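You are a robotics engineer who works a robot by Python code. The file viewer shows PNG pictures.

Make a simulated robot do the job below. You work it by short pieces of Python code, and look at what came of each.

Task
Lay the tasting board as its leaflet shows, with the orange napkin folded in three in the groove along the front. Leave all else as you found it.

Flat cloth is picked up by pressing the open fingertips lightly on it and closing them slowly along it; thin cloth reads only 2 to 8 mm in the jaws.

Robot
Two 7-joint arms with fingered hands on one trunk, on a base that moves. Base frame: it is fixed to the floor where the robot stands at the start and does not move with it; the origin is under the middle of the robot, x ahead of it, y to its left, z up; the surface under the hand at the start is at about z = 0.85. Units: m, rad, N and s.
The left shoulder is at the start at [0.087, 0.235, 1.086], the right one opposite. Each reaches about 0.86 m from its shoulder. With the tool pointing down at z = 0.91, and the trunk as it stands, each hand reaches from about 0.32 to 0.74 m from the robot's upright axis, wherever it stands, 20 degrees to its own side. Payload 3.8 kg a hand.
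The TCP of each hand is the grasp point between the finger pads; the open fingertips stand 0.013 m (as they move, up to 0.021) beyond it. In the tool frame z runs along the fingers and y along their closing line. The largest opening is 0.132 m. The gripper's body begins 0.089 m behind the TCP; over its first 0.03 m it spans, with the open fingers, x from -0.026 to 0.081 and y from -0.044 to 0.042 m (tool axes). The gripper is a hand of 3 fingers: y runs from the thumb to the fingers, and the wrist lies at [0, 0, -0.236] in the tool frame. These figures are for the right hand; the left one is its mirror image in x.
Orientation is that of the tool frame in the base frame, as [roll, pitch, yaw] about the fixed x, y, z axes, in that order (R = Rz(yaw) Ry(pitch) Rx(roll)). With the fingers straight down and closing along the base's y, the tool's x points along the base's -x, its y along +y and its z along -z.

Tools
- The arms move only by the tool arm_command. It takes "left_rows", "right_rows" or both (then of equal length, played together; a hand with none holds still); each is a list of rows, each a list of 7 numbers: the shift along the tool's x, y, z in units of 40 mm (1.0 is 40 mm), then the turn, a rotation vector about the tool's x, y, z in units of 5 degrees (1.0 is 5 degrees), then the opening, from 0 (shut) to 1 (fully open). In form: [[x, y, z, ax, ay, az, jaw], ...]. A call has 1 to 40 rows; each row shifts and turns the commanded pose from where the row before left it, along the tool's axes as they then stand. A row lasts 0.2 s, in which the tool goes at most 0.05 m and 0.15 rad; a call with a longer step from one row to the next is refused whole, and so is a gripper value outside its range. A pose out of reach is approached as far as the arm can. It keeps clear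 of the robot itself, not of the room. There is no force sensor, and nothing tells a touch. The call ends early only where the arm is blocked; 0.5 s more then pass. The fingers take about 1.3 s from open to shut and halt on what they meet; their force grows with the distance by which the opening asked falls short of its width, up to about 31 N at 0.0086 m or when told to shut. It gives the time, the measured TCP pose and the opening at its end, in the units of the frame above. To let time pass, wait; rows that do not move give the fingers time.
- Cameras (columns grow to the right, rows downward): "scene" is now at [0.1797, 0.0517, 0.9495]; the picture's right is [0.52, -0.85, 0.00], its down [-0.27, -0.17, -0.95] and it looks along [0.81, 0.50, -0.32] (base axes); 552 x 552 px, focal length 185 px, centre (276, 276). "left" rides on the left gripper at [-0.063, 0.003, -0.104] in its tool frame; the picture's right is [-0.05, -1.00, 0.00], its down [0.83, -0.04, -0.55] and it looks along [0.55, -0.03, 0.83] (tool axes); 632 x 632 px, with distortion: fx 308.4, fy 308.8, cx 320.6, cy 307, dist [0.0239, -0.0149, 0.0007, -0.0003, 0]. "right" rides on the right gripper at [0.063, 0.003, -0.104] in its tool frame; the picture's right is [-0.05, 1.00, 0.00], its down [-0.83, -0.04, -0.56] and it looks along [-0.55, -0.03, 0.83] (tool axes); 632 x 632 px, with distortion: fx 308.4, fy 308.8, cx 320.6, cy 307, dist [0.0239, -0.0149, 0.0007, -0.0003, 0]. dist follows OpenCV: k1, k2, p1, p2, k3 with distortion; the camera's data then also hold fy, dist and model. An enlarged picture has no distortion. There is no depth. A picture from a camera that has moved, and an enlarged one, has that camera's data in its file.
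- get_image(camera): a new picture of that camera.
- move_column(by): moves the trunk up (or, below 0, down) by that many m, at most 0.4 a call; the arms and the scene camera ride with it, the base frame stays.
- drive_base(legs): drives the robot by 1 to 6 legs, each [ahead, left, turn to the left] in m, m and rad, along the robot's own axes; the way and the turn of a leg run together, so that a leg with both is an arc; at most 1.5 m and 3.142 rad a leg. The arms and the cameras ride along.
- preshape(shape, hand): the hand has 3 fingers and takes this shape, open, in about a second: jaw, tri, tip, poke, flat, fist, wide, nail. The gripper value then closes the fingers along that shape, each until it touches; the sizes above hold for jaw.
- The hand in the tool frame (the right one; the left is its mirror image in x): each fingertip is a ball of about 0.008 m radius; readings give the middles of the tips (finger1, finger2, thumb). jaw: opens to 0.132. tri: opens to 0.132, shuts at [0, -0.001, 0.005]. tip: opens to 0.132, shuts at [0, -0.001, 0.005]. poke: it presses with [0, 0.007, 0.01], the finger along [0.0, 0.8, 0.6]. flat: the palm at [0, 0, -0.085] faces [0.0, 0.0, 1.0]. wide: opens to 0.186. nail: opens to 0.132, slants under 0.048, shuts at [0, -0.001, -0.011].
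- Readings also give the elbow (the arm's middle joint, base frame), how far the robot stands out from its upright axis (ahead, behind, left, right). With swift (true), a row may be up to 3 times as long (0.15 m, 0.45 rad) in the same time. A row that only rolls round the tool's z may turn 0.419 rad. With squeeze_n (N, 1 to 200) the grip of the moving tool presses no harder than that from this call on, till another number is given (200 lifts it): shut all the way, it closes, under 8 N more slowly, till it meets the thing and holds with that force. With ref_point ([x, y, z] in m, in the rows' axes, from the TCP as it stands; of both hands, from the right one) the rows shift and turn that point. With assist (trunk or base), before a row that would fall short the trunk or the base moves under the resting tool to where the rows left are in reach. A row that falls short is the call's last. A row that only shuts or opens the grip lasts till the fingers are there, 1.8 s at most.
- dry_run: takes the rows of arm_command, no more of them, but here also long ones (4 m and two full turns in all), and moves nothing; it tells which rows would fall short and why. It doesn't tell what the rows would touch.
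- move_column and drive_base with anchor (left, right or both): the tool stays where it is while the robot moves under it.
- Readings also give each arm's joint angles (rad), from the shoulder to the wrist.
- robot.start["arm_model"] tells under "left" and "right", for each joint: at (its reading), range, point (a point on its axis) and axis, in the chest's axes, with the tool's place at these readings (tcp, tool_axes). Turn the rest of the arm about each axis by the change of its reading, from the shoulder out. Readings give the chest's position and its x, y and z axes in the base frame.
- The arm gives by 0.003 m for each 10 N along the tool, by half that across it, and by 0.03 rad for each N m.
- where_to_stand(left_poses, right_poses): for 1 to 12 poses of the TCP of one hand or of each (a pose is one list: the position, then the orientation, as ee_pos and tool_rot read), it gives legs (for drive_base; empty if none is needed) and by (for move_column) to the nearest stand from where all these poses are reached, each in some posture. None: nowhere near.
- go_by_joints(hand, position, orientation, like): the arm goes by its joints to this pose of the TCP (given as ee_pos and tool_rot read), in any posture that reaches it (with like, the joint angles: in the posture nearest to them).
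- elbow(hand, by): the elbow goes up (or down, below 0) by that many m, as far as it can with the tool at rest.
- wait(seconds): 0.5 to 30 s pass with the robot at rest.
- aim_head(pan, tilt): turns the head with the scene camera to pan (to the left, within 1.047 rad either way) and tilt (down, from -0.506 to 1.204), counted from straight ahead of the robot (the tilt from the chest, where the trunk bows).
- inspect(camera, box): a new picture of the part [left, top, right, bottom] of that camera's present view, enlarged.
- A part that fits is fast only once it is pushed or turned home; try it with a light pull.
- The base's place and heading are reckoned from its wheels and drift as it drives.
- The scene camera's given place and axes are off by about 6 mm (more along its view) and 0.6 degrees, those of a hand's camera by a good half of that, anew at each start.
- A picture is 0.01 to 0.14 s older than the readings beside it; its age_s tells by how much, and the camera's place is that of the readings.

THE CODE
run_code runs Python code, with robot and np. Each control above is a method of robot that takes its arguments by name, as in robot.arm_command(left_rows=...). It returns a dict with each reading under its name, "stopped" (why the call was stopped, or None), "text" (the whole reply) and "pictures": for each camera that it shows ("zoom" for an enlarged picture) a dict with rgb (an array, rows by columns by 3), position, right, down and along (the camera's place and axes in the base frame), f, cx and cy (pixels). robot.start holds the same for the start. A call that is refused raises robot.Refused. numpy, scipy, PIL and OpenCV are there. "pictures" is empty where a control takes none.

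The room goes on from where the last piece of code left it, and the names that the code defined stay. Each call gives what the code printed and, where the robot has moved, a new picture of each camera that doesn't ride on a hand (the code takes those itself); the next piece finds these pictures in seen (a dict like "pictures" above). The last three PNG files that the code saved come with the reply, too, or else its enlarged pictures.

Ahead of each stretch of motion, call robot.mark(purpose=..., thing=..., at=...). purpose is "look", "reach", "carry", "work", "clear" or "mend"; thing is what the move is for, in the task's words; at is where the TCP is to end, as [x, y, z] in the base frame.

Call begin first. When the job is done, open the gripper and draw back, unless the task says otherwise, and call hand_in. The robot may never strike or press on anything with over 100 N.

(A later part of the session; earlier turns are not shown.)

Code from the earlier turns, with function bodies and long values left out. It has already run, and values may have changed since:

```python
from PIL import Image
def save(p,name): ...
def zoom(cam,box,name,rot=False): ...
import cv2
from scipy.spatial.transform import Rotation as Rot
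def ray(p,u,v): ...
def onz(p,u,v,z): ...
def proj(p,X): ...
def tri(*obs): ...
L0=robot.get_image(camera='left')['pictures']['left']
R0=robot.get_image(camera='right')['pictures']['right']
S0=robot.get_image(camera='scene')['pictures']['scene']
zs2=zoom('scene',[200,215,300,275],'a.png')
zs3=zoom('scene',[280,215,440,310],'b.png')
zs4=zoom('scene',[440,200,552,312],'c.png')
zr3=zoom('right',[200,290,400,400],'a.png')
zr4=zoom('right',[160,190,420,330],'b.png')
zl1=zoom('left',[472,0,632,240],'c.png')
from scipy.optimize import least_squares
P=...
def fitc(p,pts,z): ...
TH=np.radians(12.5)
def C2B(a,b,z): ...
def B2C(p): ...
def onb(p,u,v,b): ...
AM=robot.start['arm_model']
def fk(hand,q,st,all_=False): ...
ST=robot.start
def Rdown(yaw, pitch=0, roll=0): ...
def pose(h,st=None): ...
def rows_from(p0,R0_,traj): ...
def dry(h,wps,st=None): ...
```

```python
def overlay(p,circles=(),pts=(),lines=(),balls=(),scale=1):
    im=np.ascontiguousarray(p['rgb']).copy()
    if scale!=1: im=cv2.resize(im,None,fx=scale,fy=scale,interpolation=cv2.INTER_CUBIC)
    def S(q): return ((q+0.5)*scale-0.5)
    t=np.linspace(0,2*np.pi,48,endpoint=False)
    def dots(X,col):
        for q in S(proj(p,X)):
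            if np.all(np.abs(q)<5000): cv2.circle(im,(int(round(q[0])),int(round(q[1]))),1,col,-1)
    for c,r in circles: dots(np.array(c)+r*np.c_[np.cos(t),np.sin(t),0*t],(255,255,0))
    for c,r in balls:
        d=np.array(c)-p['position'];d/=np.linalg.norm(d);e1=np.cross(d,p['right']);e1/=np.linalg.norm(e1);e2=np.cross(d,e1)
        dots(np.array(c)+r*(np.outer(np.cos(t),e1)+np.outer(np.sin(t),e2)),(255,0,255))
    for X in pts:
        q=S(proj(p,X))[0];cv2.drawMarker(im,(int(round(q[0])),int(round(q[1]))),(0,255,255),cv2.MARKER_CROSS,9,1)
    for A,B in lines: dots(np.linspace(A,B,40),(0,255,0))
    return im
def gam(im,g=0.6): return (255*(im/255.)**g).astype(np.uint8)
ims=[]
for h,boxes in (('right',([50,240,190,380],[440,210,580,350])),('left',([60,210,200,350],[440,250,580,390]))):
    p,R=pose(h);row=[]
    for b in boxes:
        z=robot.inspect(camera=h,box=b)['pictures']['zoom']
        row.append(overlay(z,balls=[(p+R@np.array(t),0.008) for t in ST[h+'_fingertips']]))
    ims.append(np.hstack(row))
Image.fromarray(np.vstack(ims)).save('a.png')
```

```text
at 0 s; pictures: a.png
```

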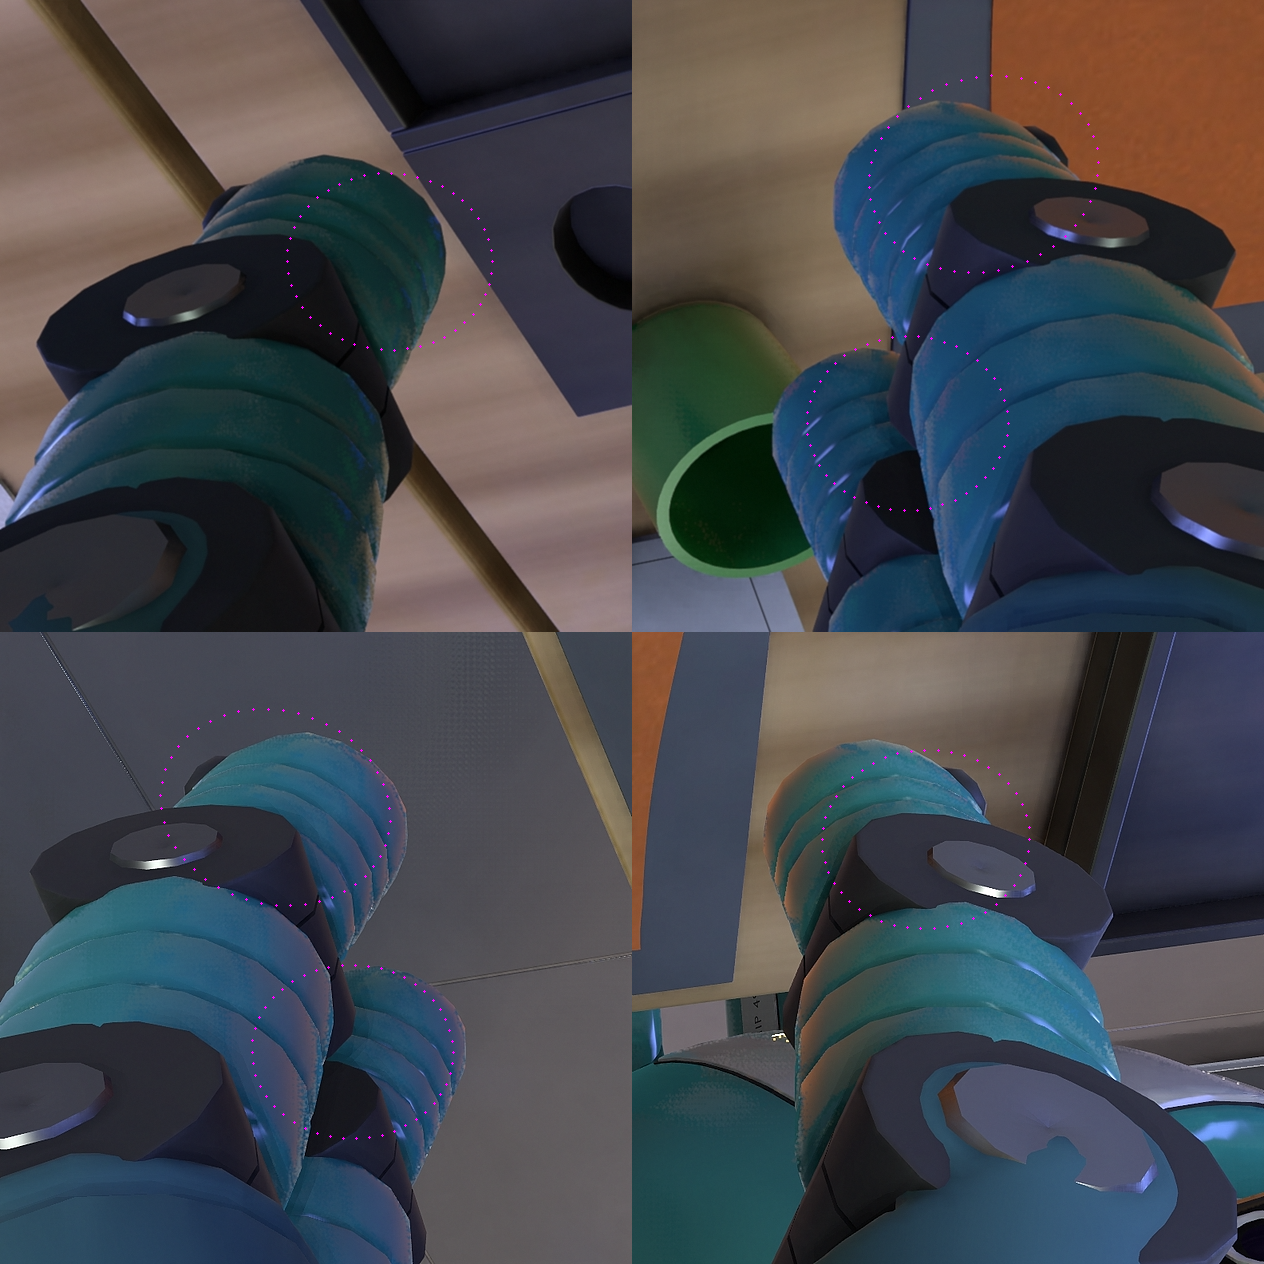

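```python
def meta(p): return {k:v for k,v in p.items() if k!='rgb'}
OBS=[]  # (cam,meta,kind,name,pts,extra)
def add(cam,p,kind,name,pts,extra=None):
    p=meta(p);M=np.array([p['right'],p['down'],p['along']]).T
    D=np.array([M.T@ray(p,u,v)[1] for u,v in pts])
    U,_,Vt=np.linalg.svd(M);M=U@Vt
    OBS.append(dict(cam=cam,o=np.array(p['position'],float),M=M,D=D,kind=kind,name=name,extra=extra,f=p['f']))
PAR={};PRI={}
for c,s,a in (('left',.0025,.0045),('right',.0025,.0045),('scene',.005,.008)):
    PAR['cam_'+c]=np.zeros(6);PRI['cam_'+c]=(np.zeros(6),np.array([s]*3+[a]*3))
def rays(ob,P):
    d=P['cam_'+ob['cam']]
    return ob['o']+ob['M']@d[:3],(ob['M']@Rot.from_rotvec(d[3:]).as_matrix()@ob['D'].T).T
def val(P,x): return P[x][0] if isinstance(x,str) else x
def resid(ob,P):
    o,D=rays(ob,P);k=ob['kind']
    if k=='pt':
        X=P[ob['name']]
        if len(X)==2: X=np.r_[X,val(P,ob['extra'])]
        v=X-o;rg=np.linalg.norm(v);return np.cross(D[0],v)/np.hypot(.0003,1.2*rg/ob['f'])
    if k=='circ':
        r,z=[val(P,x) for x in ob['extra']];c=P[ob['name']]
        t=(z-o[2])/D[:,2];X=o+D*t[:,None];e=X[:,:2]-c;n=np.linalg.norm(e,axis=1)
        # distance seen across the ray
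        tang=np.c_[-e[:,1],e[:,0],0*n]/n[:,None];nn=np.cross(D,tang);nn/=np.linalg.norm(nn,axis=1)[:,None]
        w=np.abs((nn[:,:2]*e/n[:,None]).sum(1))
        return (n-r)*w/np.hypot(.0004,1.5*t/ob['f'])
    if k=='side':
        r=val(P,ob['extra']);c=P[ob['name']];d2=D[:,:2]/np.linalg.norm(D[:,:2],axis=1)[:,None];v=c-o[:2]
        return (np.abs(d2[:,0]*v[1]-d2[:,1]*v[0])-r)/np.hypot(.0004,1.5*np.linalg.norm(v)/ob['f'])
    if k=='ball':
        return (np.linalg.norm(np.cross(D,ob['extra']-o),axis=1)-P['rball'][0])/.0008
def solve(show=True):
    keys=list(PAR);sz=[len(PAR[k]) for k in keys];ix=np.cumsum([0]+sz)
    def un(x): return {k:x[ix[i]:ix[i+1]] for i,k in enumerate(keys)}
    def f(x):
        P=un(x);return np.concatenate([resid(o,P) for o in OBS]+[(P[k]-m)/s for k,(m,s) in PRI.items()])
    s=least_squares(f,np.concatenate([PAR[k] for k in keys]).astype(float),loss='soft_l1',f_scale=1.5,x_scale=0.001)
    sd=un(np.sqrt(np.diag(np.linalg.pinv(s.jac.T@s.jac))));PAR.update({k:v.copy() for k,v in un(s.x).items()})
    if show:
        print('rms',np.sqrt((s.fun**2).mean()))
        for k in keys:
            if show is True or any(k.startswith(x) for x in show): print(k,PAR[k],'+-',(sd[k]*1000).round(1))
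        for i,o in enumerate(OBS):
            r=resid(o,PAR)
            if np.abs(r).max()>3: print(' bad',i,o['cam'],o['name'],r.round(1))
def fix(cam,p):
    q=dict(p);M=np.array([p['right'],p['down'],p['along']]).T;d=PAR['cam_'+cam]
    q['position']=np.array(p['position'])+M@d[:3];M2=M@Rot.from_rotvec(d[3:]).as_matrix()
    q['right'],q['down'],q['along']=M2.T;return q
def Z(cam,box): return robot.inspect(camera=cam,box=[int(round(x)) for x in box])['pictures']['zoom']
def setp(k,v,sd=None):
    PAR[k]=np.atleast_1d(np.array(v,float))
    if sd is not None: PRI[k]=(PAR[k].copy(),np.ones(len(PAR[k]))*sd)
setp('rball',.008,.0005);setp('zt',.85,.005);setp('zb',.868,.01);setp('zm',.852,.005);setp('zc',.905,.01);setp('rc',.026,.003);setp('rr',.0275,.003);setp('rrb',.02,.003)
p,R=pose('right');za=Z('right',[50,240,190,380]);zb_=Z('right',[440,210,580,350])
add('right',za,'ball','th',[(445,255),(440,225),(420,192),(385,168),(345,156)],p+R@[0,-.0748,.004])
add('right',zb_,'ball','f1',[(203,215),(208,178),(230,140),(263,115),(303,101)],p+R@[.012,.0742,.0047])
add('right',zb_,'ball','f2',[(141,420),(153,380),(183,358),(228,349)],p+R@[-.012,.0742,.0047])
p,R=pose('left');za=Z('left',[60,210,200,350]);zb_=Z('left',[440,250,580,390])
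add('left',za,'ball','f1',[(407,188),(398,153),(370,125),(335,106),(300,101)],p+R@[-.012,.0742,.0047])
add('left',za,'ball','f2',[(465,408),(455,373),(425,348),(385,335)],p+R@[.012,.0742,.0047])
add('left',zb_,'ball','th',[(133,198),(140,163),(168,130),(208,112),(243,108)],p+R@[0,-.0748,.004])
cn={id(zl1):'left',id(L0):'left',id(R0):'right',id(zr3):'right',id(zr4):'right',id(zs2):'scene',id(zs3):'scene',id(zs4):'scene',id(S0):'scene'}
P['mat_nr']=[(L0,461.5,326.7),(S0,65,475.5)]
P['b_nl_top']=[(R0,410.7,35.5),(S0,262,515)]
for k,v in P.items():
    if k=='b_nl_top': continue
    X=tri(*v)[0];zz='zb' if k.startswith(('b_','lab')) else 'zm' if k.startswith('mat') else None
    setp(k,X[:2] if zz else X)
    for p,u,w in v: add(cn[id(p)],p,'pt',k,[(u,w)],zz)
for k,v in dict(rec_red=(.382,.058),rec_green=(.401,-.023),rec_blue=(.419,-.103),rec_bot=(.436,-.18),cup_green=(.454,.159),cup_blue=(.497,.029),cup_red=(.50,.365)).items(): setp(k,v)
add('left',zl1,'circ','cup_green',[(401,245),(418,186),(470,120),(541,88),(588,108),(599,155),(575,225),(520,287),(455,310),(415,292)],('rc','zc'))
add('right',zr3,'circ','cup_blue',[(436,318),(455,280),(502,264),(550,277),(572,313),(555,350),(507,367),(458,353)],('rc','zc'))
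add('right',zr4,'circ','rec_red',[(482,288),(500,245),(548,228),(590,243),(601,278),(580,321),(535,339),(495,322)],('rr','zb'))
add('left',zl1,'circ','rec_red',[(478,505),(497,455),(540,417),(597,400),(628,410),(610,498),(570,532),(520,547),(488,535)],('rr','zb'))
add('scene',zs3,'circ','rec_red',[(218,374),(240,358),(290,352),(360,364),(405,387),(420,410),(390,429),(320,430),(250,409)],('rr','zb'))
add('right',zr4,'circ','rec_green',[(316,326),(333,288),(372,274),(413,287),(430,324),(414,362),(375,378),(333,363)],('rr','zb'))
add('right',zr4,'circ','rec_blue',[(160,362),(173,329),(208,317),(250,332),(271,370),(257,402),(221,414),(180,399)],('rr','zb'))
add('right',zr4,'circ','rec_bot',[(33,395),(42,374),(64,367),(97,380),(113,408),(104,428),(81,435),(48,422)],('rrb','zb'))
add('scene',zs3,'side','cup_green',[(50,210),(168,210),(49,325),(157,315)],'rc')
add('scene',zs3,'circ','cup_green',[(105,198),(110,215)],('rc','zc'))
add('scene',zs3,'circ','cup_green',[(105,347),(70,343)],('rc','zt'))
add('scene',zs3,'side','cup_blue',[(358,215),(515,228),(337,335),(482,348)],'rc')
add('scene',zs3,'circ','cup_blue',[(420,208),(450,231)],('rc','zc'))
add('scene',zs2,'side','cup_red',[(128,210),(254,208),(140,345),(260,340)],'rc')
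add('scene',zs2,'circ','cup_red',[(190,202),(190,215)],('rc','zc'))
add('scene',zs2,'circ','cup_red',[(200,360)],('rc','zt'))
solve()
```

```text
rms 0.4764754055614704
cam_left [ 0.0013  0.001  -0.0061  0.0016  0.004   0.0012] +- [0.7 0.7 1.  3.7 3.2 2.9]
cam_right [ 0.003   0.0001  0.0009  0.0038  0.0018 -0.0076] +- [0.8 0.8 1.  4.2 4.1 3.6]
cam_scene [ 0.0003 -0.004  -0.001  -0.0073  0.0022  0.0041] +- [1.3 1.7 1.3 3.5 3.8 3.4]
rball [0.0081] +- [0.4]
zt [0.8512] +- [1.6]
zb [0.8733] +- [1.6]
zm [0.8514] +- [1.7]
zc [0.9103] +- [1.5]
rc [0.0259] +- [0.2]
rr [0.0273] +- [0.2]
rrb [0.0199] +- [0.4]
b_fl_top [0.4164 0.1182] +- [1.1 0.9]
lab_fl [0.3457 0.0718] +- [1.1 0.9]
lab_nl [0.3389 0.0703] +- [1.1 0.9]
lab_fr [0.3544 0.0323] +- [1.1 0.9]
lab_nr [0.3473 0.0313] +- [1.1 0.9]
mat_fr [0.4856 0.2211] +- [1.2 0.9]
nap_fr [0.4532 0.2364 0.8532] +- [1.1 0.8 1.7]
drop_top [ 0.5065 -0.0687  0.9476] +- [2.1 1.2 1.7]
mat_nr [0.1739 0.1504] +- [1.6 1.8]
rec_red [0.3803 0.059 ] +- [1.1 0.9]
rec_green [ 0.3983 -0.0195] +- [1.2 1. ]
rec_blue [ 0.4163 -0.0983] +- [1.4 1.3]
rec_bot [ 0.4328 -0.1739] +- [1.6 1.8]
cup_green [0.4575 0.1555] +- [1.  0.8]
cup_blue [0.4907 0.0318] +- [1.5 1. ]
cup_red [0.5056 0.3624] +- [3.3 3.2]
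at 0 s; pictures: 026_zoom.png, 027_zoom.png, 028_zoom.png
```

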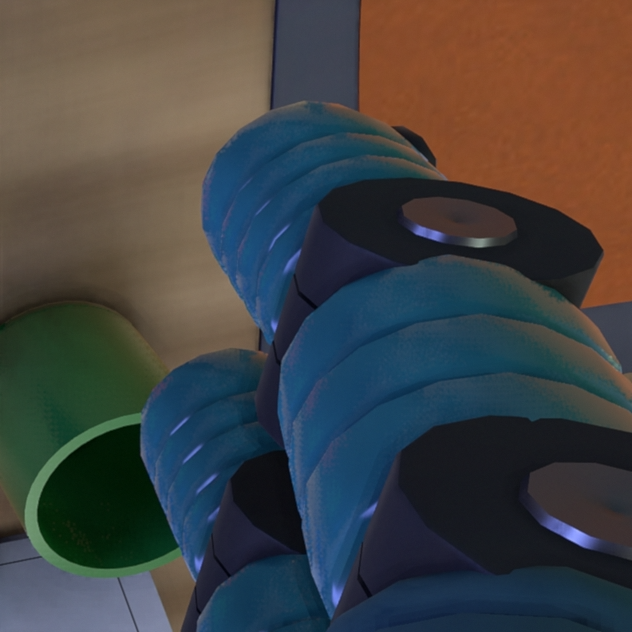

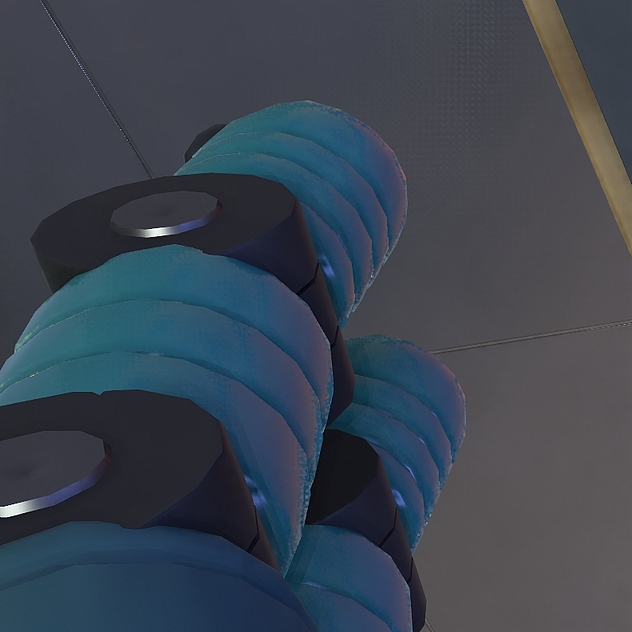

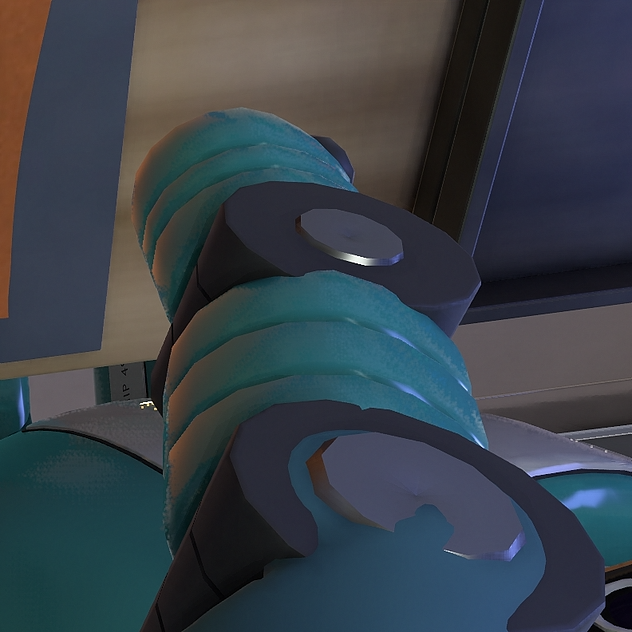

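```python
from scipy.spatial.transform import Slerp
from scipy.ndimage import gaussian_filter1d
JAW={'left':1.0,'right':1.0}
def W(w): return w/0.132
def dense(h,wps,v=0.038,w=0.125,blend=0.02,jv=0.14):
    p0,R0_=pose(h);pts=[(p0,R0_,JAW[h])]
    for x in wps:
        p,R,j=(list(x)+[None,None])[:3]
        pts.append((np.array(p,float),pts[-1][1] if R is None else R,pts[-1][2] if j is None else j))
    T=[0]
    for A,B in zip(pts,pts[1:]):
        T.append(T[-1]+max(np.linalg.norm(B[0]-A[0])/v,Rot.from_matrix(A[1].T@B[1]).magnitude()/w,abs(B[2]-A[2])/jv,1e-3))
    T=np.array(T);dt=0.02;sg=max(blend/v,0.03);pad=2.5*sg
    t=np.arange(-pad,T[-1]+pad+dt,dt);tc=np.clip(t,0,T[-1])
    Pp=np.stack([np.interp(tc,T,[x[0][i] for x in pts]) for i in range(3)],1)
    J=np.interp(tc,T,[x[2] for x in pts])
    Q=Slerp(T,Rot.from_matrix([x[1] for x in pts]))(tc).as_quat()
    for i in range(1,len(Q)):
        if Q[i]@Q[i-1]<0: Q[i]*=-1
    g=lambda A:gaussian_filter1d(A,sg/dt,axis=0,mode='nearest',truncate=2.4)
    return t-t[0],g(Pp),g(Q),g(J),pts[-1]
def sample(D,n):
    t,Pp,Q,J,last=D;out=[]
    for k in range(1,n):
        i=int(round(k/n*(len(t)-1)));out.append((Pp[i],Rot.from_quat(Q[i]).as_matrix(),J[i]))
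    return out+[last]
def brief(r,hs=('left','right')):
    for h in hs:
        p,R=pose(h,r);e=(Rot.from_euler('z',-TH)*Rot.from_matrix(R)).as_euler('xyz',degrees=True)
        print(h,'B',p,'C',B2C(p),'rpy',e.round(1),'w',r[h+'_gripper_width'],'q',np.round(r[h+'_joint angles'],2),'elb',np.round(B2C(r[h+'_elbow']),3))
    print('t',r['time'],'stopped',r['stopped'],'chest',r['chest position'])
def go(left=None,right=None,test=False,kw={},**o):
    global ST
    D={h:dense(h,x,**o) for h,x in (('left',left),('right',right)) if x is not None}
    n=int(np.ceil(max(d[0][-1] for d in D.values())))
    rows={h+'_rows':rows_from(*pose(h),sample(d,n)) for h,d in D.items()}
    if test:
        print(n,'rows',robot.dry_run(**rows)['text']);return
    assert n<=40,n
    r=robot.arm_command(**rows,**kw);ST=r
    for h in D: JAW[h]=D[h][4][2]
    brief(r,list(D))
    if r['stopped']: print(r['text'])
    return r
def grip(h,j,n=1,**kw):
    global ST
    hs=[h] if isinstance(h,str) else h
    r=robot.arm_command(**{x+'_rows':[[0,0,0,0,0,0,float(JAW[x]+(j-JAW[x])*(k+1)/n)] for k in range(n)] for x in hs},**kw);ST=r
    for x in hs: JAW[x]=j
    brief(r,hs)
    for x in hs: print(r[x+'_fingertips'])
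    return r
def mark(purpose,thing,at): robot.mark(purpose=purpose,thing=thing,at=[float(x) for x in at])
def pic(c): return robot.get_image(camera=c)['pictures'][c]
def xy(k,z): return np.r_[PAR[k][:2],z]
def zoomat(cam,X,half):
    p=fix(cam,pic(cam));q=proj(p,X)[0];N=p['rgb'].shape[0]
    q=np.clip(q,half,N-half)
    return Z(cam,[q[0]-half,q[1]-half,q[0]+half,q[1]+half])
def model_circles():
    c=[(xy(k,PAR['zb'][0]),PAR['rr'][0]) for k in('rec_red','rec_green','rec_blue')]+[(xy('rec_bot',PAR['zb'][0]),PAR['rrb'][0])]
    return c+[(xy(k,PAR['zc'][0]),PAR['rc'][0]) for k in('cup_red','cup_green','cup_blue')]
RR=Rdown(180)
mark('reach','blue cup',xy('cup_blue',0.895))
go(right=[(xy('cup_blue',0.965)+C2B(-0.02,0,0),RR,W(0.082))])
R1=pic('right');save(R1,'a.png')
z1=zoomat('right',xy('cup_blue',0.90),90);Image.fromarray(overlay(fix('right',z1),model_circles())).save('b.png')
z2=zoomat('right',(xy('rec_red',0.873)+xy('rec_green',0.873))/2,150);Image.fromarray(overlay(fix('right',z2),model_circles())).save('c.png')
```

```text
right B [0.4705 0.0278 0.9647] C [ 0.4654 -0.0747  0.9647] rpy [179.9  -0.2 179.8] w 0.0808 q [ 2.14  0.64 -1.19  1.58  1.76 -1.72 -0.35] elb [ 0.337 -0.341  1.154]
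t 2.3 stopped None chest [0.0407, 0.0001, 1.0787]
at 2 s; pictures: scene, a.png, b.png, c.png
```

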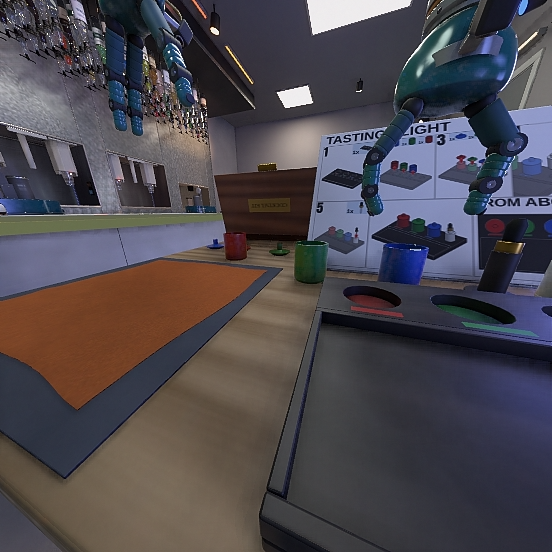

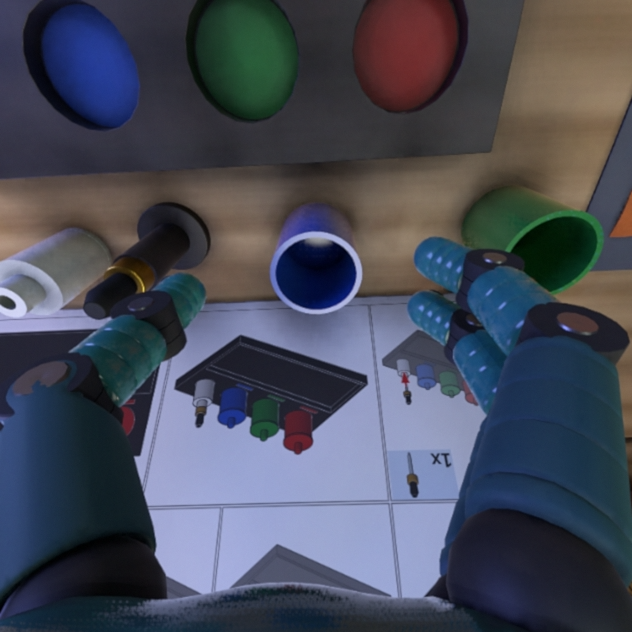

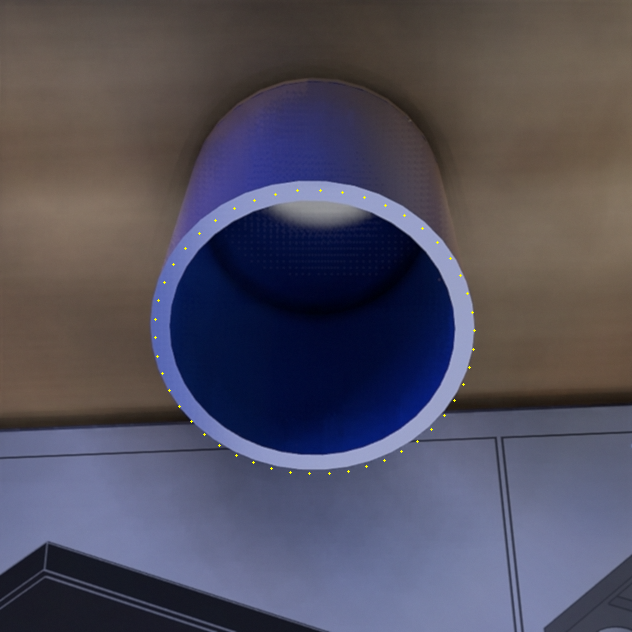

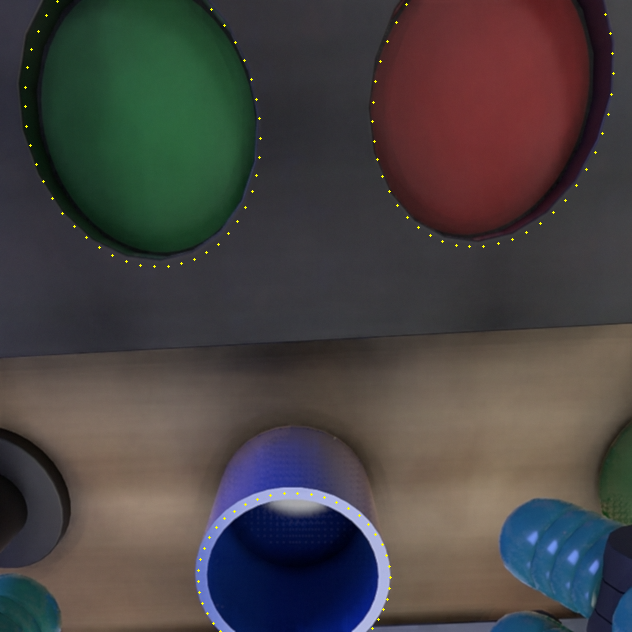

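```python
add('right',z1,'circ','cup_blue',[(151,325),(195,228),(312,181),(430,228),(474,326),(428,432),(313,470),(197,432)],('rc','zc'))
add('right',z1,'circ','cup_blue',[(315,79)],('rc','zt'))
z3=Z('right',[0,0,160,160]);z4=Z('right',[0,160,220,380]);z5=Z('right',[440,130,632,322])
Image.fromarray(gam(z3['rgb'])).save('a.png');Image.fromarray(gam(z4['rgb'],.7)).save('b.png');save(z5,'c.png')
```

```text
at 2 s; pictures: a.png, b.png, c.png
```

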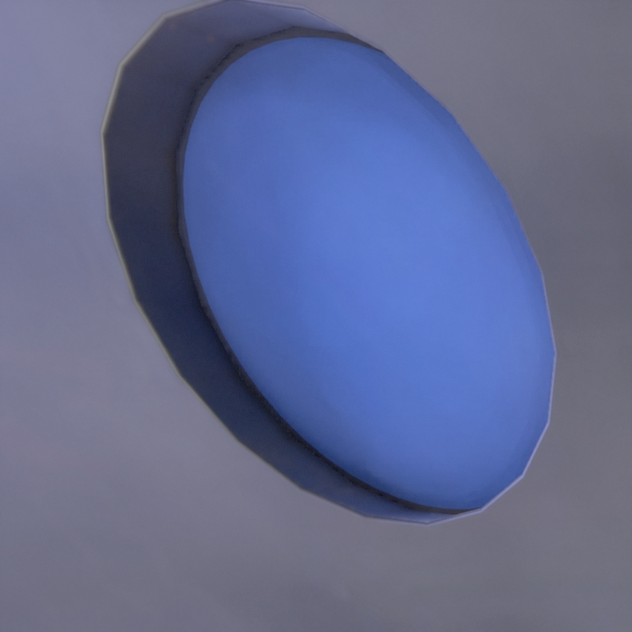

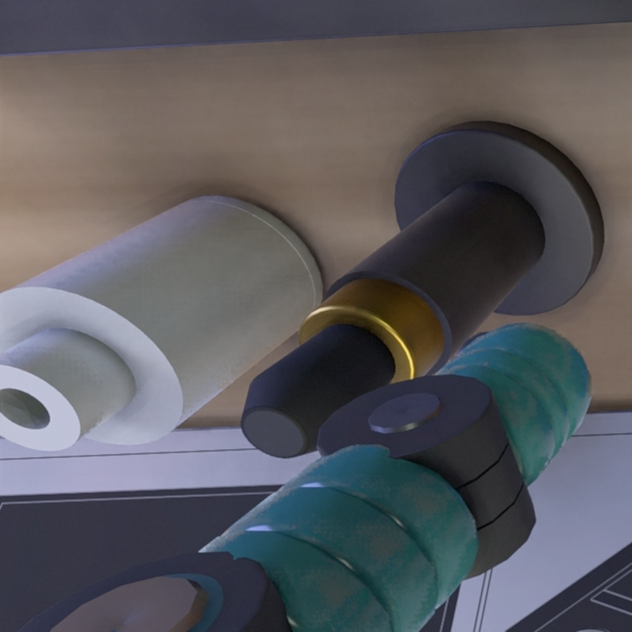

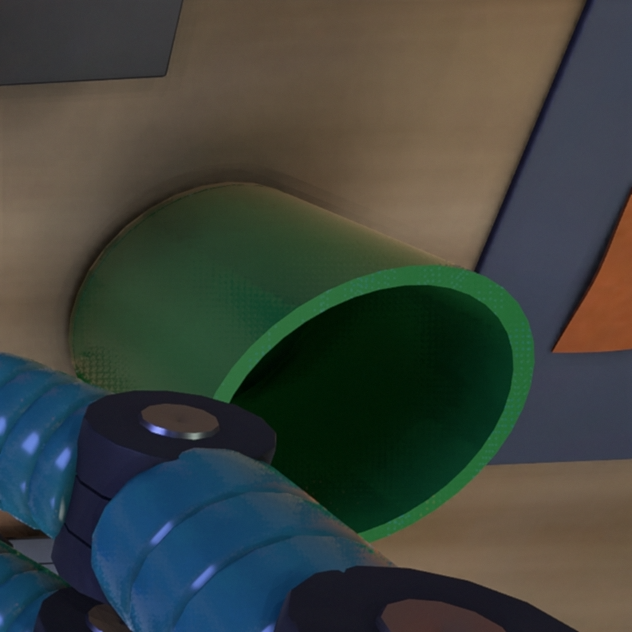

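```python
add('right',z3,'circ','rec_blue',[(112,100),(106,175),(121,258),(207,410),(330,502),(395,520),(503,495),(551,392),(547,310),(484,158),(355,37)],('rr','zb'))
add('right',z2,'circ','rec_green',[(21,80),(30,155),(65,215),(150,259),(215,237),(258,130),(240,45)],('rr','zb'))
add('right',z2,'circ','rec_red',[(371,110),(392,200),(470,240),(560,198),(612,70),(385,40)],('rr','zb'))
add('right',z5,'circ','cup_green',[(216,395),(300,303),(430,266),(505,289),(534,352),(500,445),(420,518),(370,541)],('rc','zc'))
add('right',z5,'circ','cup_green',[(70,335),(110,243),(180,192),(235,182)],('rc','zt'))
add('right',z5,'pt','b_fl_top',[(165,75)],'zb')
add('right',z5,'pt','nap_fr',[(553,352)])
add('right',z4,'pt','drop_top',[(274,433)])
for k,v,s in (('bot',(.53,-.14),None),('rb',.018,.003),('zbs',.91,.02),('zbn',.925,.02),('rbn',.009,.003),('rbh',.004,.003),('stand',(.506,-.069),None),('rsb',.023,.005),('zsb',.855,.005),('rst',.012,.003),('zst',.91,.02),('rcol',.01,.003),('zcol',.925,.02),('rbulb',.007,.003)): setp(k,v,s)
add('right',z4,'circ','bot',[(215,196),(275,215),(315,265)],('rb','zt'))
add('right',z4,'circ','bot',[(35,287),(105,308),(165,358),(184,405),(165,437),(125,445)],('rb','zbs'))
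add('right',z4,'circ','bot',[(5,364),(55,388),(81,428),(52,451),(8,441)],('rbn','zbn'))
add('right',z4,'circ','bot',[(10,388),(38,398),(50,418),(35,429),(5,417)],('rbh','zbn'))
add('right',zr3,'circ','bot',[(130,282),(157,295),(103,285)],('rb','zt'))
add('right',zr3,'circ','bot',[(51,390),(62,371),(90,364),(125,376),(142,403),(133,421)],('rb','zbs'))
add('right',zr3,'circ','bot',[(62,421),(85,407),(113,426),(90,442)],('rbn','zbn'))
add('right',zr3,'circ','bot',[(76,423),(87,416),(99,425),(88,432)],('rbh','zbn'))
add('right',z4,'circ','stand',[(395,195),(420,145),(470,129),(550,165),(593,240),(570,298),(525,314)],('rsb','zsb'))
add('right',zr3,'circ','stand',[(209,268),(225,238),(262,226),(303,240),(317,272),(300,305)],('rsb','zsb'))
add('right',z4,'side','stand',[(400,233),(440,200),(500,300),(535,265)],'rst')
add('right',zr3,'side','stand',[(232,290),(225,330),(287,290),(282,335)],'rst')
add('scene',zs4,'side','stand',[(256,245),(186,435),(410,262),(329,450)],'rst')
add('scene',zs4,'circ','stand',[(335,260),(290,255)],('rst','zst'))
add('right',z4,'circ','stand',[(365,271),(420,287),(447,325)],('rst','zst'))
add('scene',zs4,'side','stand',[(283,200),(268,240),(420,208),(403,253)],'rcol')
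add('scene',zs4,'circ','stand',[(350,206),(310,201)],('rcol','zcol'))
add('right',z4,'circ','stand',[(335,307),(385,323),(412,360),(301,330)],('rcol','zcol'))
add('scene',zs4,'side','stand',[(335,117),(309,190),(439,122),(404,193)],'rbulb')
solve()
for k in('cup_red','cup_green','cup_blue','rec_red','rec_green','rec_blue','rec_bot','bot','stand'): print(k,B2C(xy(k,0)))
```

```text
rms 0.5040037538752238
cam_left [ 0.001   0.0009 -0.006   0.0008  0.0059  0.004 ] +- [0.6 0.7 1.  2.9 2.5 2.3]
cam_right [ 0.0033  0.0004  0.0015  0.006   0.0001 -0.0052] +- [0.5 0.5 0.9 1.1 1.4 2.4]
cam_scene [ 0.0005 -0.0052 -0.0016 -0.0095  0.0028  0.0067] +- [0.9 1.3 0.9 3.  2.5 2.8]
rball [0.0082] +- [0.4]
zt [0.8524] +- [1.1]
zb [0.8744] +- [1.]
zm [0.8521] +- [1.2]
zc [0.9108] +- [1.]
rc [0.0259] +- [0.1]
rr [0.0271] +- [0.1]
rrb [0.0198] +- [0.4]
b_fl_top [0.4155 0.1174] +- [0.6 0.5]
lab_fl [0.3452 0.0713] +- [0.7 0.6]
lab_nl [0.3384 0.0698] +- [0.7 0.6]
lab_fr [0.3538 0.0319] +- [0.8 0.6]
lab_nr [0.3467 0.0309] +- [0.7 0.6]
mat_fr [0.4852 0.2203] +- [0.9 0.7]
nap_fr [0.4528 0.2358 0.854 ] +- [0.6 0.6 1.1]
drop_top [ 0.5051 -0.069   0.9479] +- [1.  0.7 1.2]
mat_nr [0.1737 0.1508] +- [1.2 1.5]
rec_red [0.3797 0.0585] +- [0.6 0.5]
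rec_green [ 0.3971 -0.0198] +- [0.7 0.5]
rec_blue [ 0.4144 -0.0983] +- [0.8 0.6]
rec_bot [ 0.4311 -0.1733] +- [1.1 0.9]
cup_green [0.4572 0.1549] +- [0.5 0.5]
cup_blue [0.4897 0.0312] +- [0.6 0.4]
cup_red [0.505 0.361] +- [3.  2.8]
bot [ 0.5294 -0.1364] +- [0.9 0.7]
rb [0.0189] +- [0.3]
zbs [0.9059] +- [1.1]
zbn [0.9207] +- [1.1]
rbn [0.0101] +- [0.3]
rbh [0.0047] +- [0.3]
stand [ 0.5051 -0.0692] +- [0.8 0.6]
rsb [0.0238] +- [0.2]
zsb [0.857] +- [1.3]
rst [0.0118] +- [0.2]
zst [0.9104] +- [1.1]
rcol [0.0101] +- [0.3]
zcol [0.9225] +- [1.1]
rbulb [0.0072] +- [0.4]
cup_red [0.5712 0.2431 0.    ]
cup_green [0.4799 0.0523 0.    ]
cup_blue [ 0.4848 -0.0755  0.    ]
rec_red [ 0.3833 -0.0251  0.    ]
rec_green [ 0.3834 -0.1053  0.    ]
rec_blue [ 0.3833 -0.1857  0.    ]
rec_bot [ 0.3834 -0.2625  0.    ]
bot [ 0.4873 -0.2478  0.    ]
stand [ 0.4781 -0.1769  0.    ]
at 2 s; pictures: none, as the robot has not moved
```

```python
go(right=[(xy('cup_blue',0.935)+C2B(0,-0.0005,0),RR,W(0.074)),(xy('cup_blue',0.898)+C2B(0,-0.0005,0),RR,W(0.070))],v=0.025,blend=0.012)
grip('right',0.0,squeeze_n=10)
R2=pic('right');save(R2,'a.png')
z1=Z('right',[180,200,460,480]);Image.fromarray(overlay(fix('right',z1),model_circles())).save('b.png')
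```

```text
right B [0.4907 0.0305 0.8983] C [ 0.4857 -0.0764  0.8983] rpy [ 179.7    0.2 -179.7] w 0.0697 q [ 2.05  0.61 -1.27  1.55  1.65 -1.61 -0.4 ] elb [ 0.345 -0.339  1.118]
t 3.8 stopped None chest [0.0392, 0.0004, 1.0811]
right B [0.4908 0.0305 0.8981] C [ 0.4858 -0.0765  0.8981] rpy [ 179.7    0.2 -179.7] w 0.0441 q [ 2.05  0.61 -1.27  1.55  1.65 -1.61 -0.4 ] elb [ 0.345 -0.339  1.118]
t 5.3 stopped None chest [0.0393, 0.0004, 1.0811]
[[0.012, 0.0308, 0.0047], [-0.0114, 0.03, 0.0049], [0.0001, -0.0307, 0.0038]]
at 5 s; pictures: scene, a.png, b.png
```

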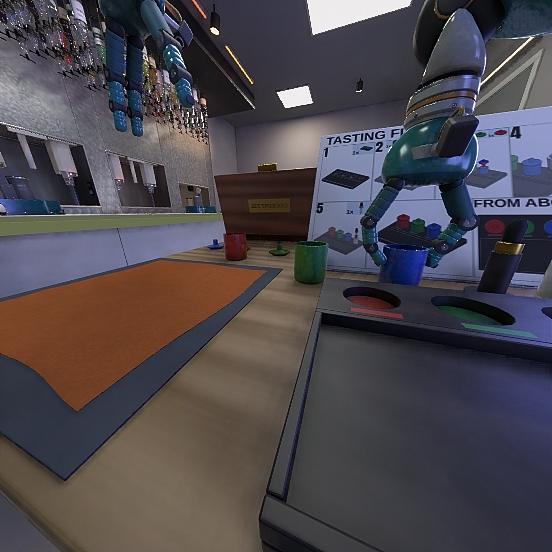

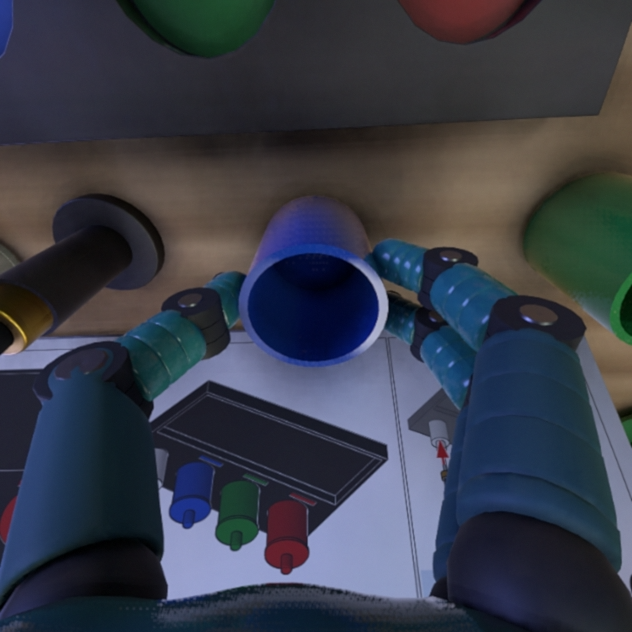

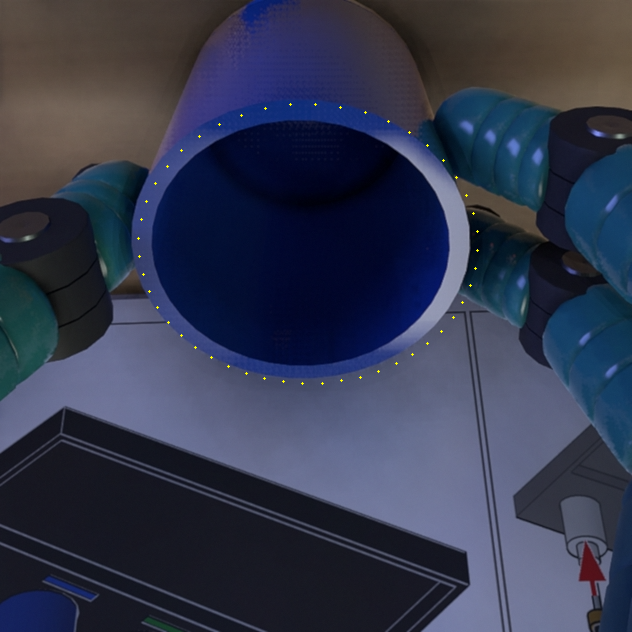

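```python
q=fix('right',z1)
c,r,e=fitc(q,[(132,240),(178,145),(300,100),(425,148),(470,243),(425,340),(303,378),(175,338)],PAR['zc'][0]);print(c,r,e,PAR['cup_blue'])
p,R=pose('right');INH=R.T@(np.r_[c,PAR['zt'][0]]-p);print('cup base in tool',INH)
zs=Z('scene',[340,150,500,310]);q=fix('scene',zs)
grid=[(p+R@[0,y,z]) for y in np.arange(-.08,.081,.02) for z in np.arange(-.08,.021,.02)]
Image.fromarray(overlay(dict(q,rgb=gam(zs['rgb'])),pts=grid,scale=2)).save('a.png')
Rg=R.copy()
def tcp_for(base,R,inh): return np.array(base)-R@inh
tgt=tcp_for(xy('rec_blue',PAR['zb'][0]+0.008),RR,INH)
mark('carry','blue cup',tgt-[0,0,0.018])
go(right=[(p+[0,0,0.048],RR),(tgt+[0,0,0.018],RR),(tgt,RR)],v=0.03,blend=0.012)
z1=Z('right',[180,120,460,400]);Image.fromarray(overlay(fix('right',z1),model_circles())).save('b.png')
save(pic('right'),'c.png')
```

```text
[0.4894 0.0301] 0.02582848658854631 0.0007383777462222352 [0.4897 0.0312]
cup base in tool [ 0.0016 -0.0003  0.0457]
right B [ 0.4153 -0.0983  0.9292] C [ 0.3842 -0.1859  0.9292] rpy [-179.6   -0.1  179.7] w 0.0443 q [ 2.    1.04 -1.16  2.08  1.78 -1.66 -0.28] elb [ 0.273 -0.46   1.135]
t 7.8 stopped None chest [0.0406, -0.0003, 1.0766]
at 8 s; pictures: scene, a.png, b.png, c.png
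```

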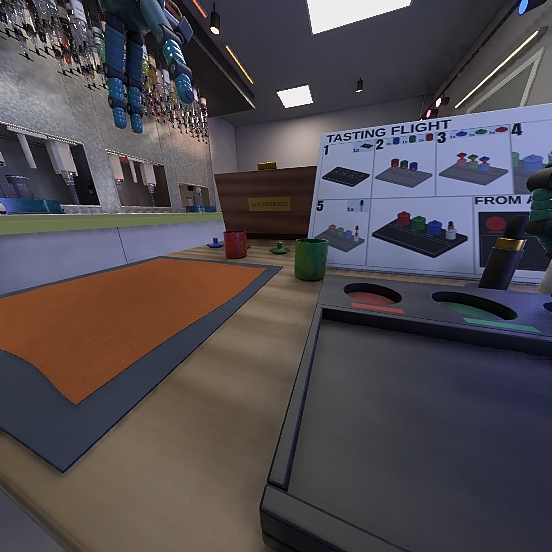

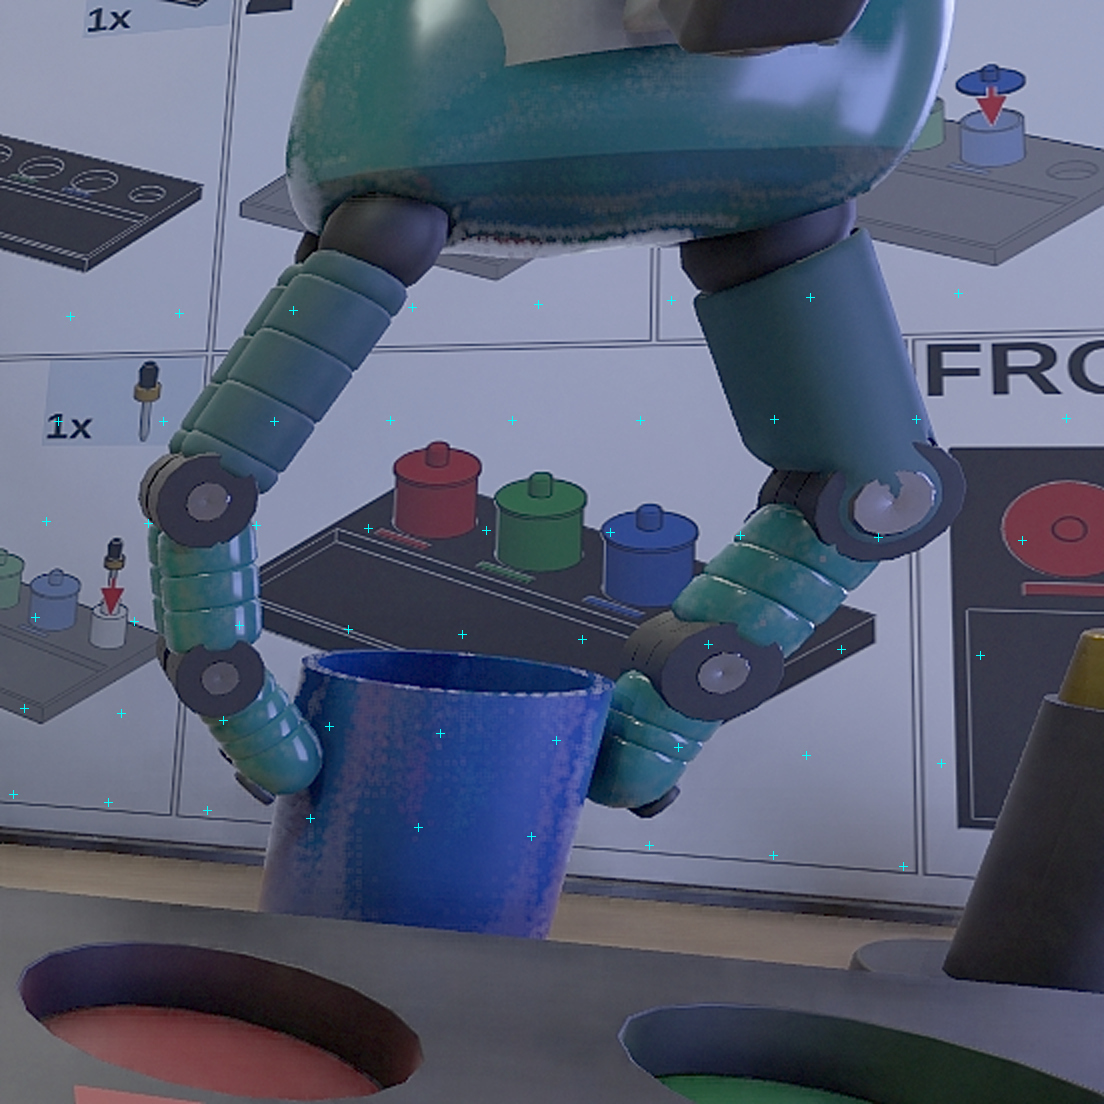

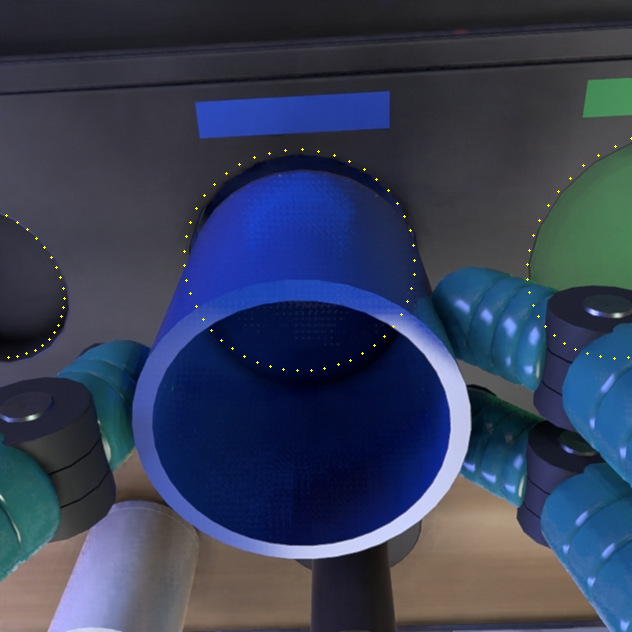

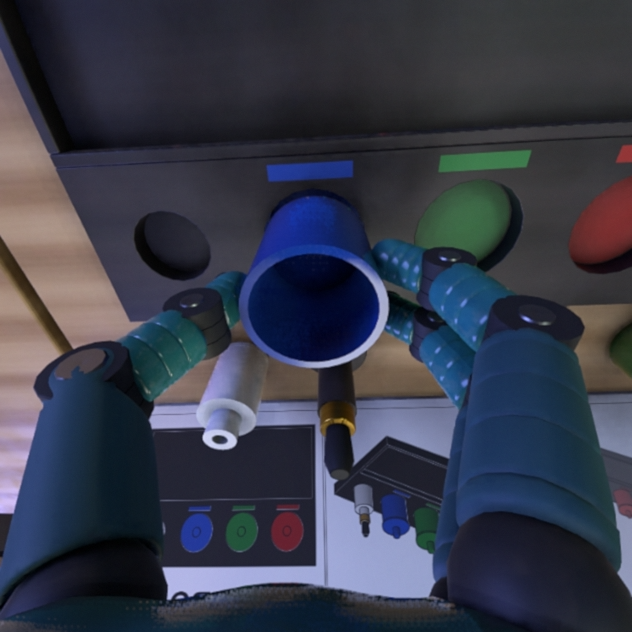

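```python
add('right',z1,'circ','rec_blue',[(190,240),(203,205),(225,178),(262,160),(300,153),(340,160),(378,178),(405,205),(416,240)],('rr','zb'))
add('right',z1,'circ','rec_green',[(530,280),(538,230),(570,180),(620,147)],('rr','zb'))
z2=Z('right',[110,180,240,310]);z3=Z('right',[400,130,632,300])
z4=Z('right',[180,320,400,500])
Image.fromarray(gam(z2['rgb'],.5)).save('a.png');Image.fromarray(gam(z3['rgb'],.6)).save('b.png');Image.fromarray(gam(z4['rgb'],.7)).save('c.png')
solve(['cam_r','rec','z','rr'])
q=fix('right',z1);p,R=pose('right')
c,r,e=fitc(q,[(132,420),(178,325),(300,280),(425,328),(471,423),(425,521),(303,559),(175,519)],p[2]+0.0127);print('rim',c,r,e)
```

```text
rms 0.5203040934745711
cam_right [ 0.0031  0.0002  0.0016  0.0054  0.0015 -0.0042] +- [0.4 0.6 0.9 0.9 1.2 1.8]
zt [0.8529] +- [1.1]
zb [0.8751] +- [1.]
zm [0.8526] +- [1.1]
zc [0.9112] +- [1.]
rr [0.027] +- [0.1]
rrb [0.0197] +- [0.4]
rec_red [0.3797 0.0586] +- [0.6 0.4]
rec_green [ 0.3971 -0.0194] +- [0.6 0.4]
rec_blue [ 0.4144 -0.0974] +- [0.6 0.4]
rec_bot [ 0.4307 -0.1725] +- [0.9 0.7]
zbs [0.9062] +- [1.1]
zbn [0.9209] +- [1.1]
zsb [0.8575] +- [1.3]
zst [0.9108] +- [1.1]
zcol [0.9229] +- [1.1]
rim [ 0.4158 -0.0957] 0.02634446132605308 0.0007609130265530881
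at 8 s; pictures: a.png, b.png, c.png
```

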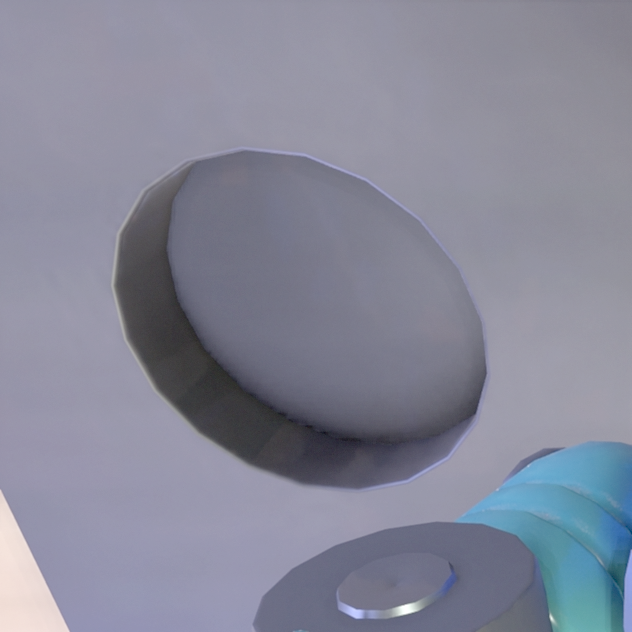

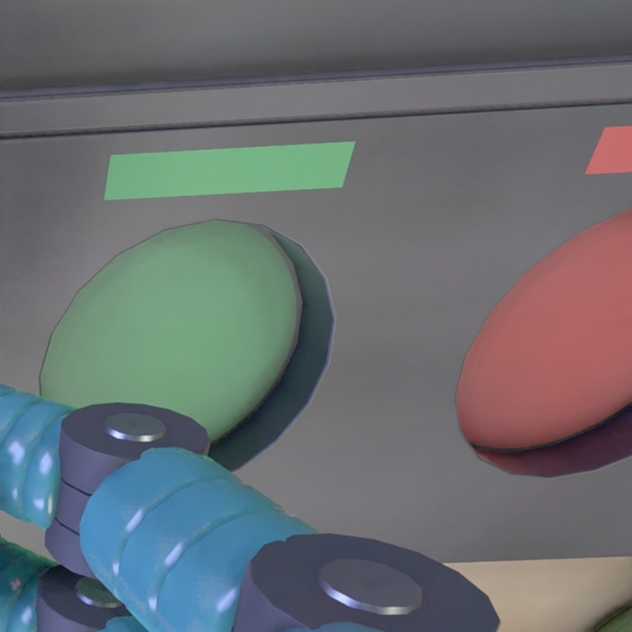

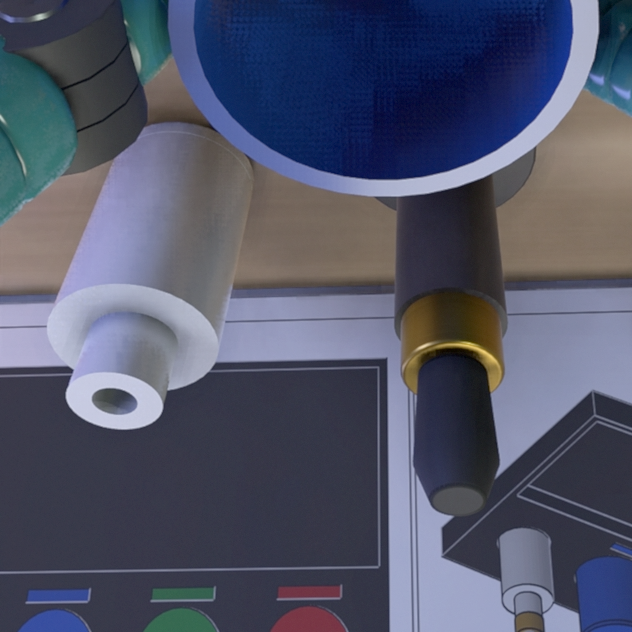

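```python
r=robot.get_image(camera='right');print(r.keys());print(r['text'])
pp=r['pictures']['right'];print(meta(pp));print(meta(z1))
p,R=pose('right');print(p,p+R@[0.063,0.003,-0.104])
p0,R0m=pose('right',robot.start);print('cam in tool at start',R0m.T@(R0['position']-p0),R0m.T@np.array([R0['right'],R0['down'],R0['along']]).T)
print('now',R.T@(pp['position']-p),R.T@np.array([pp['right'],pp['down'],pp['along']]).T)
```

```text
dict_keys(['stopped', 'text', 'taken', 'pictures'])
taken
{'position': array([ 0.3529, -0.106 ,  1.0328]), 'right': array([-0.1612,  0.9869, -0.0075]), 'down': array([0.8203, 0.1382, 0.5551]), 'along': array([ 0.5488,  0.0834, -0.8318]), 'f': 308.4, 'cx': 320.6, 'cy': 307.0, 'fy': 308.8, 'dist': array([ 0.0239, -0.0149,  0.0007, -0.0003,  0.    ]), 'model': 'radial', 'age_s': 0.099}
{'position': array([ 0.3529, -0.106 ,  1.0328]), 'right': array([-0.1612,  0.9869, -0.0075]), 'down': array([0.8203, 0.1382, 0.5551]), 'along': array([ 0.5488,  0.0834, -0.8318]), 'f': 699.2, 'cx': 317.2, 'cy': 421.5, 'age_s': 0.099}
[ 0.4153 -0.0983  0.9292] [ 0.3531 -0.1078  1.0333]
cam in tool at start [ 0.0628  0.0033 -0.1035] [[-0.0537 -0.8307 -0.5541]
 [ 0.9986 -0.0458 -0.028 ]
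 [-0.0021 -0.5548  0.8319]]
now [ 0.0628  0.0049 -0.1035] [[-0.0507 -0.8299 -0.5557]
 [ 0.9987 -0.0422 -0.028 ]
 [-0.0002 -0.5565  0.8309]]
at 8 s; pictures: none, as the robot has not moved
```

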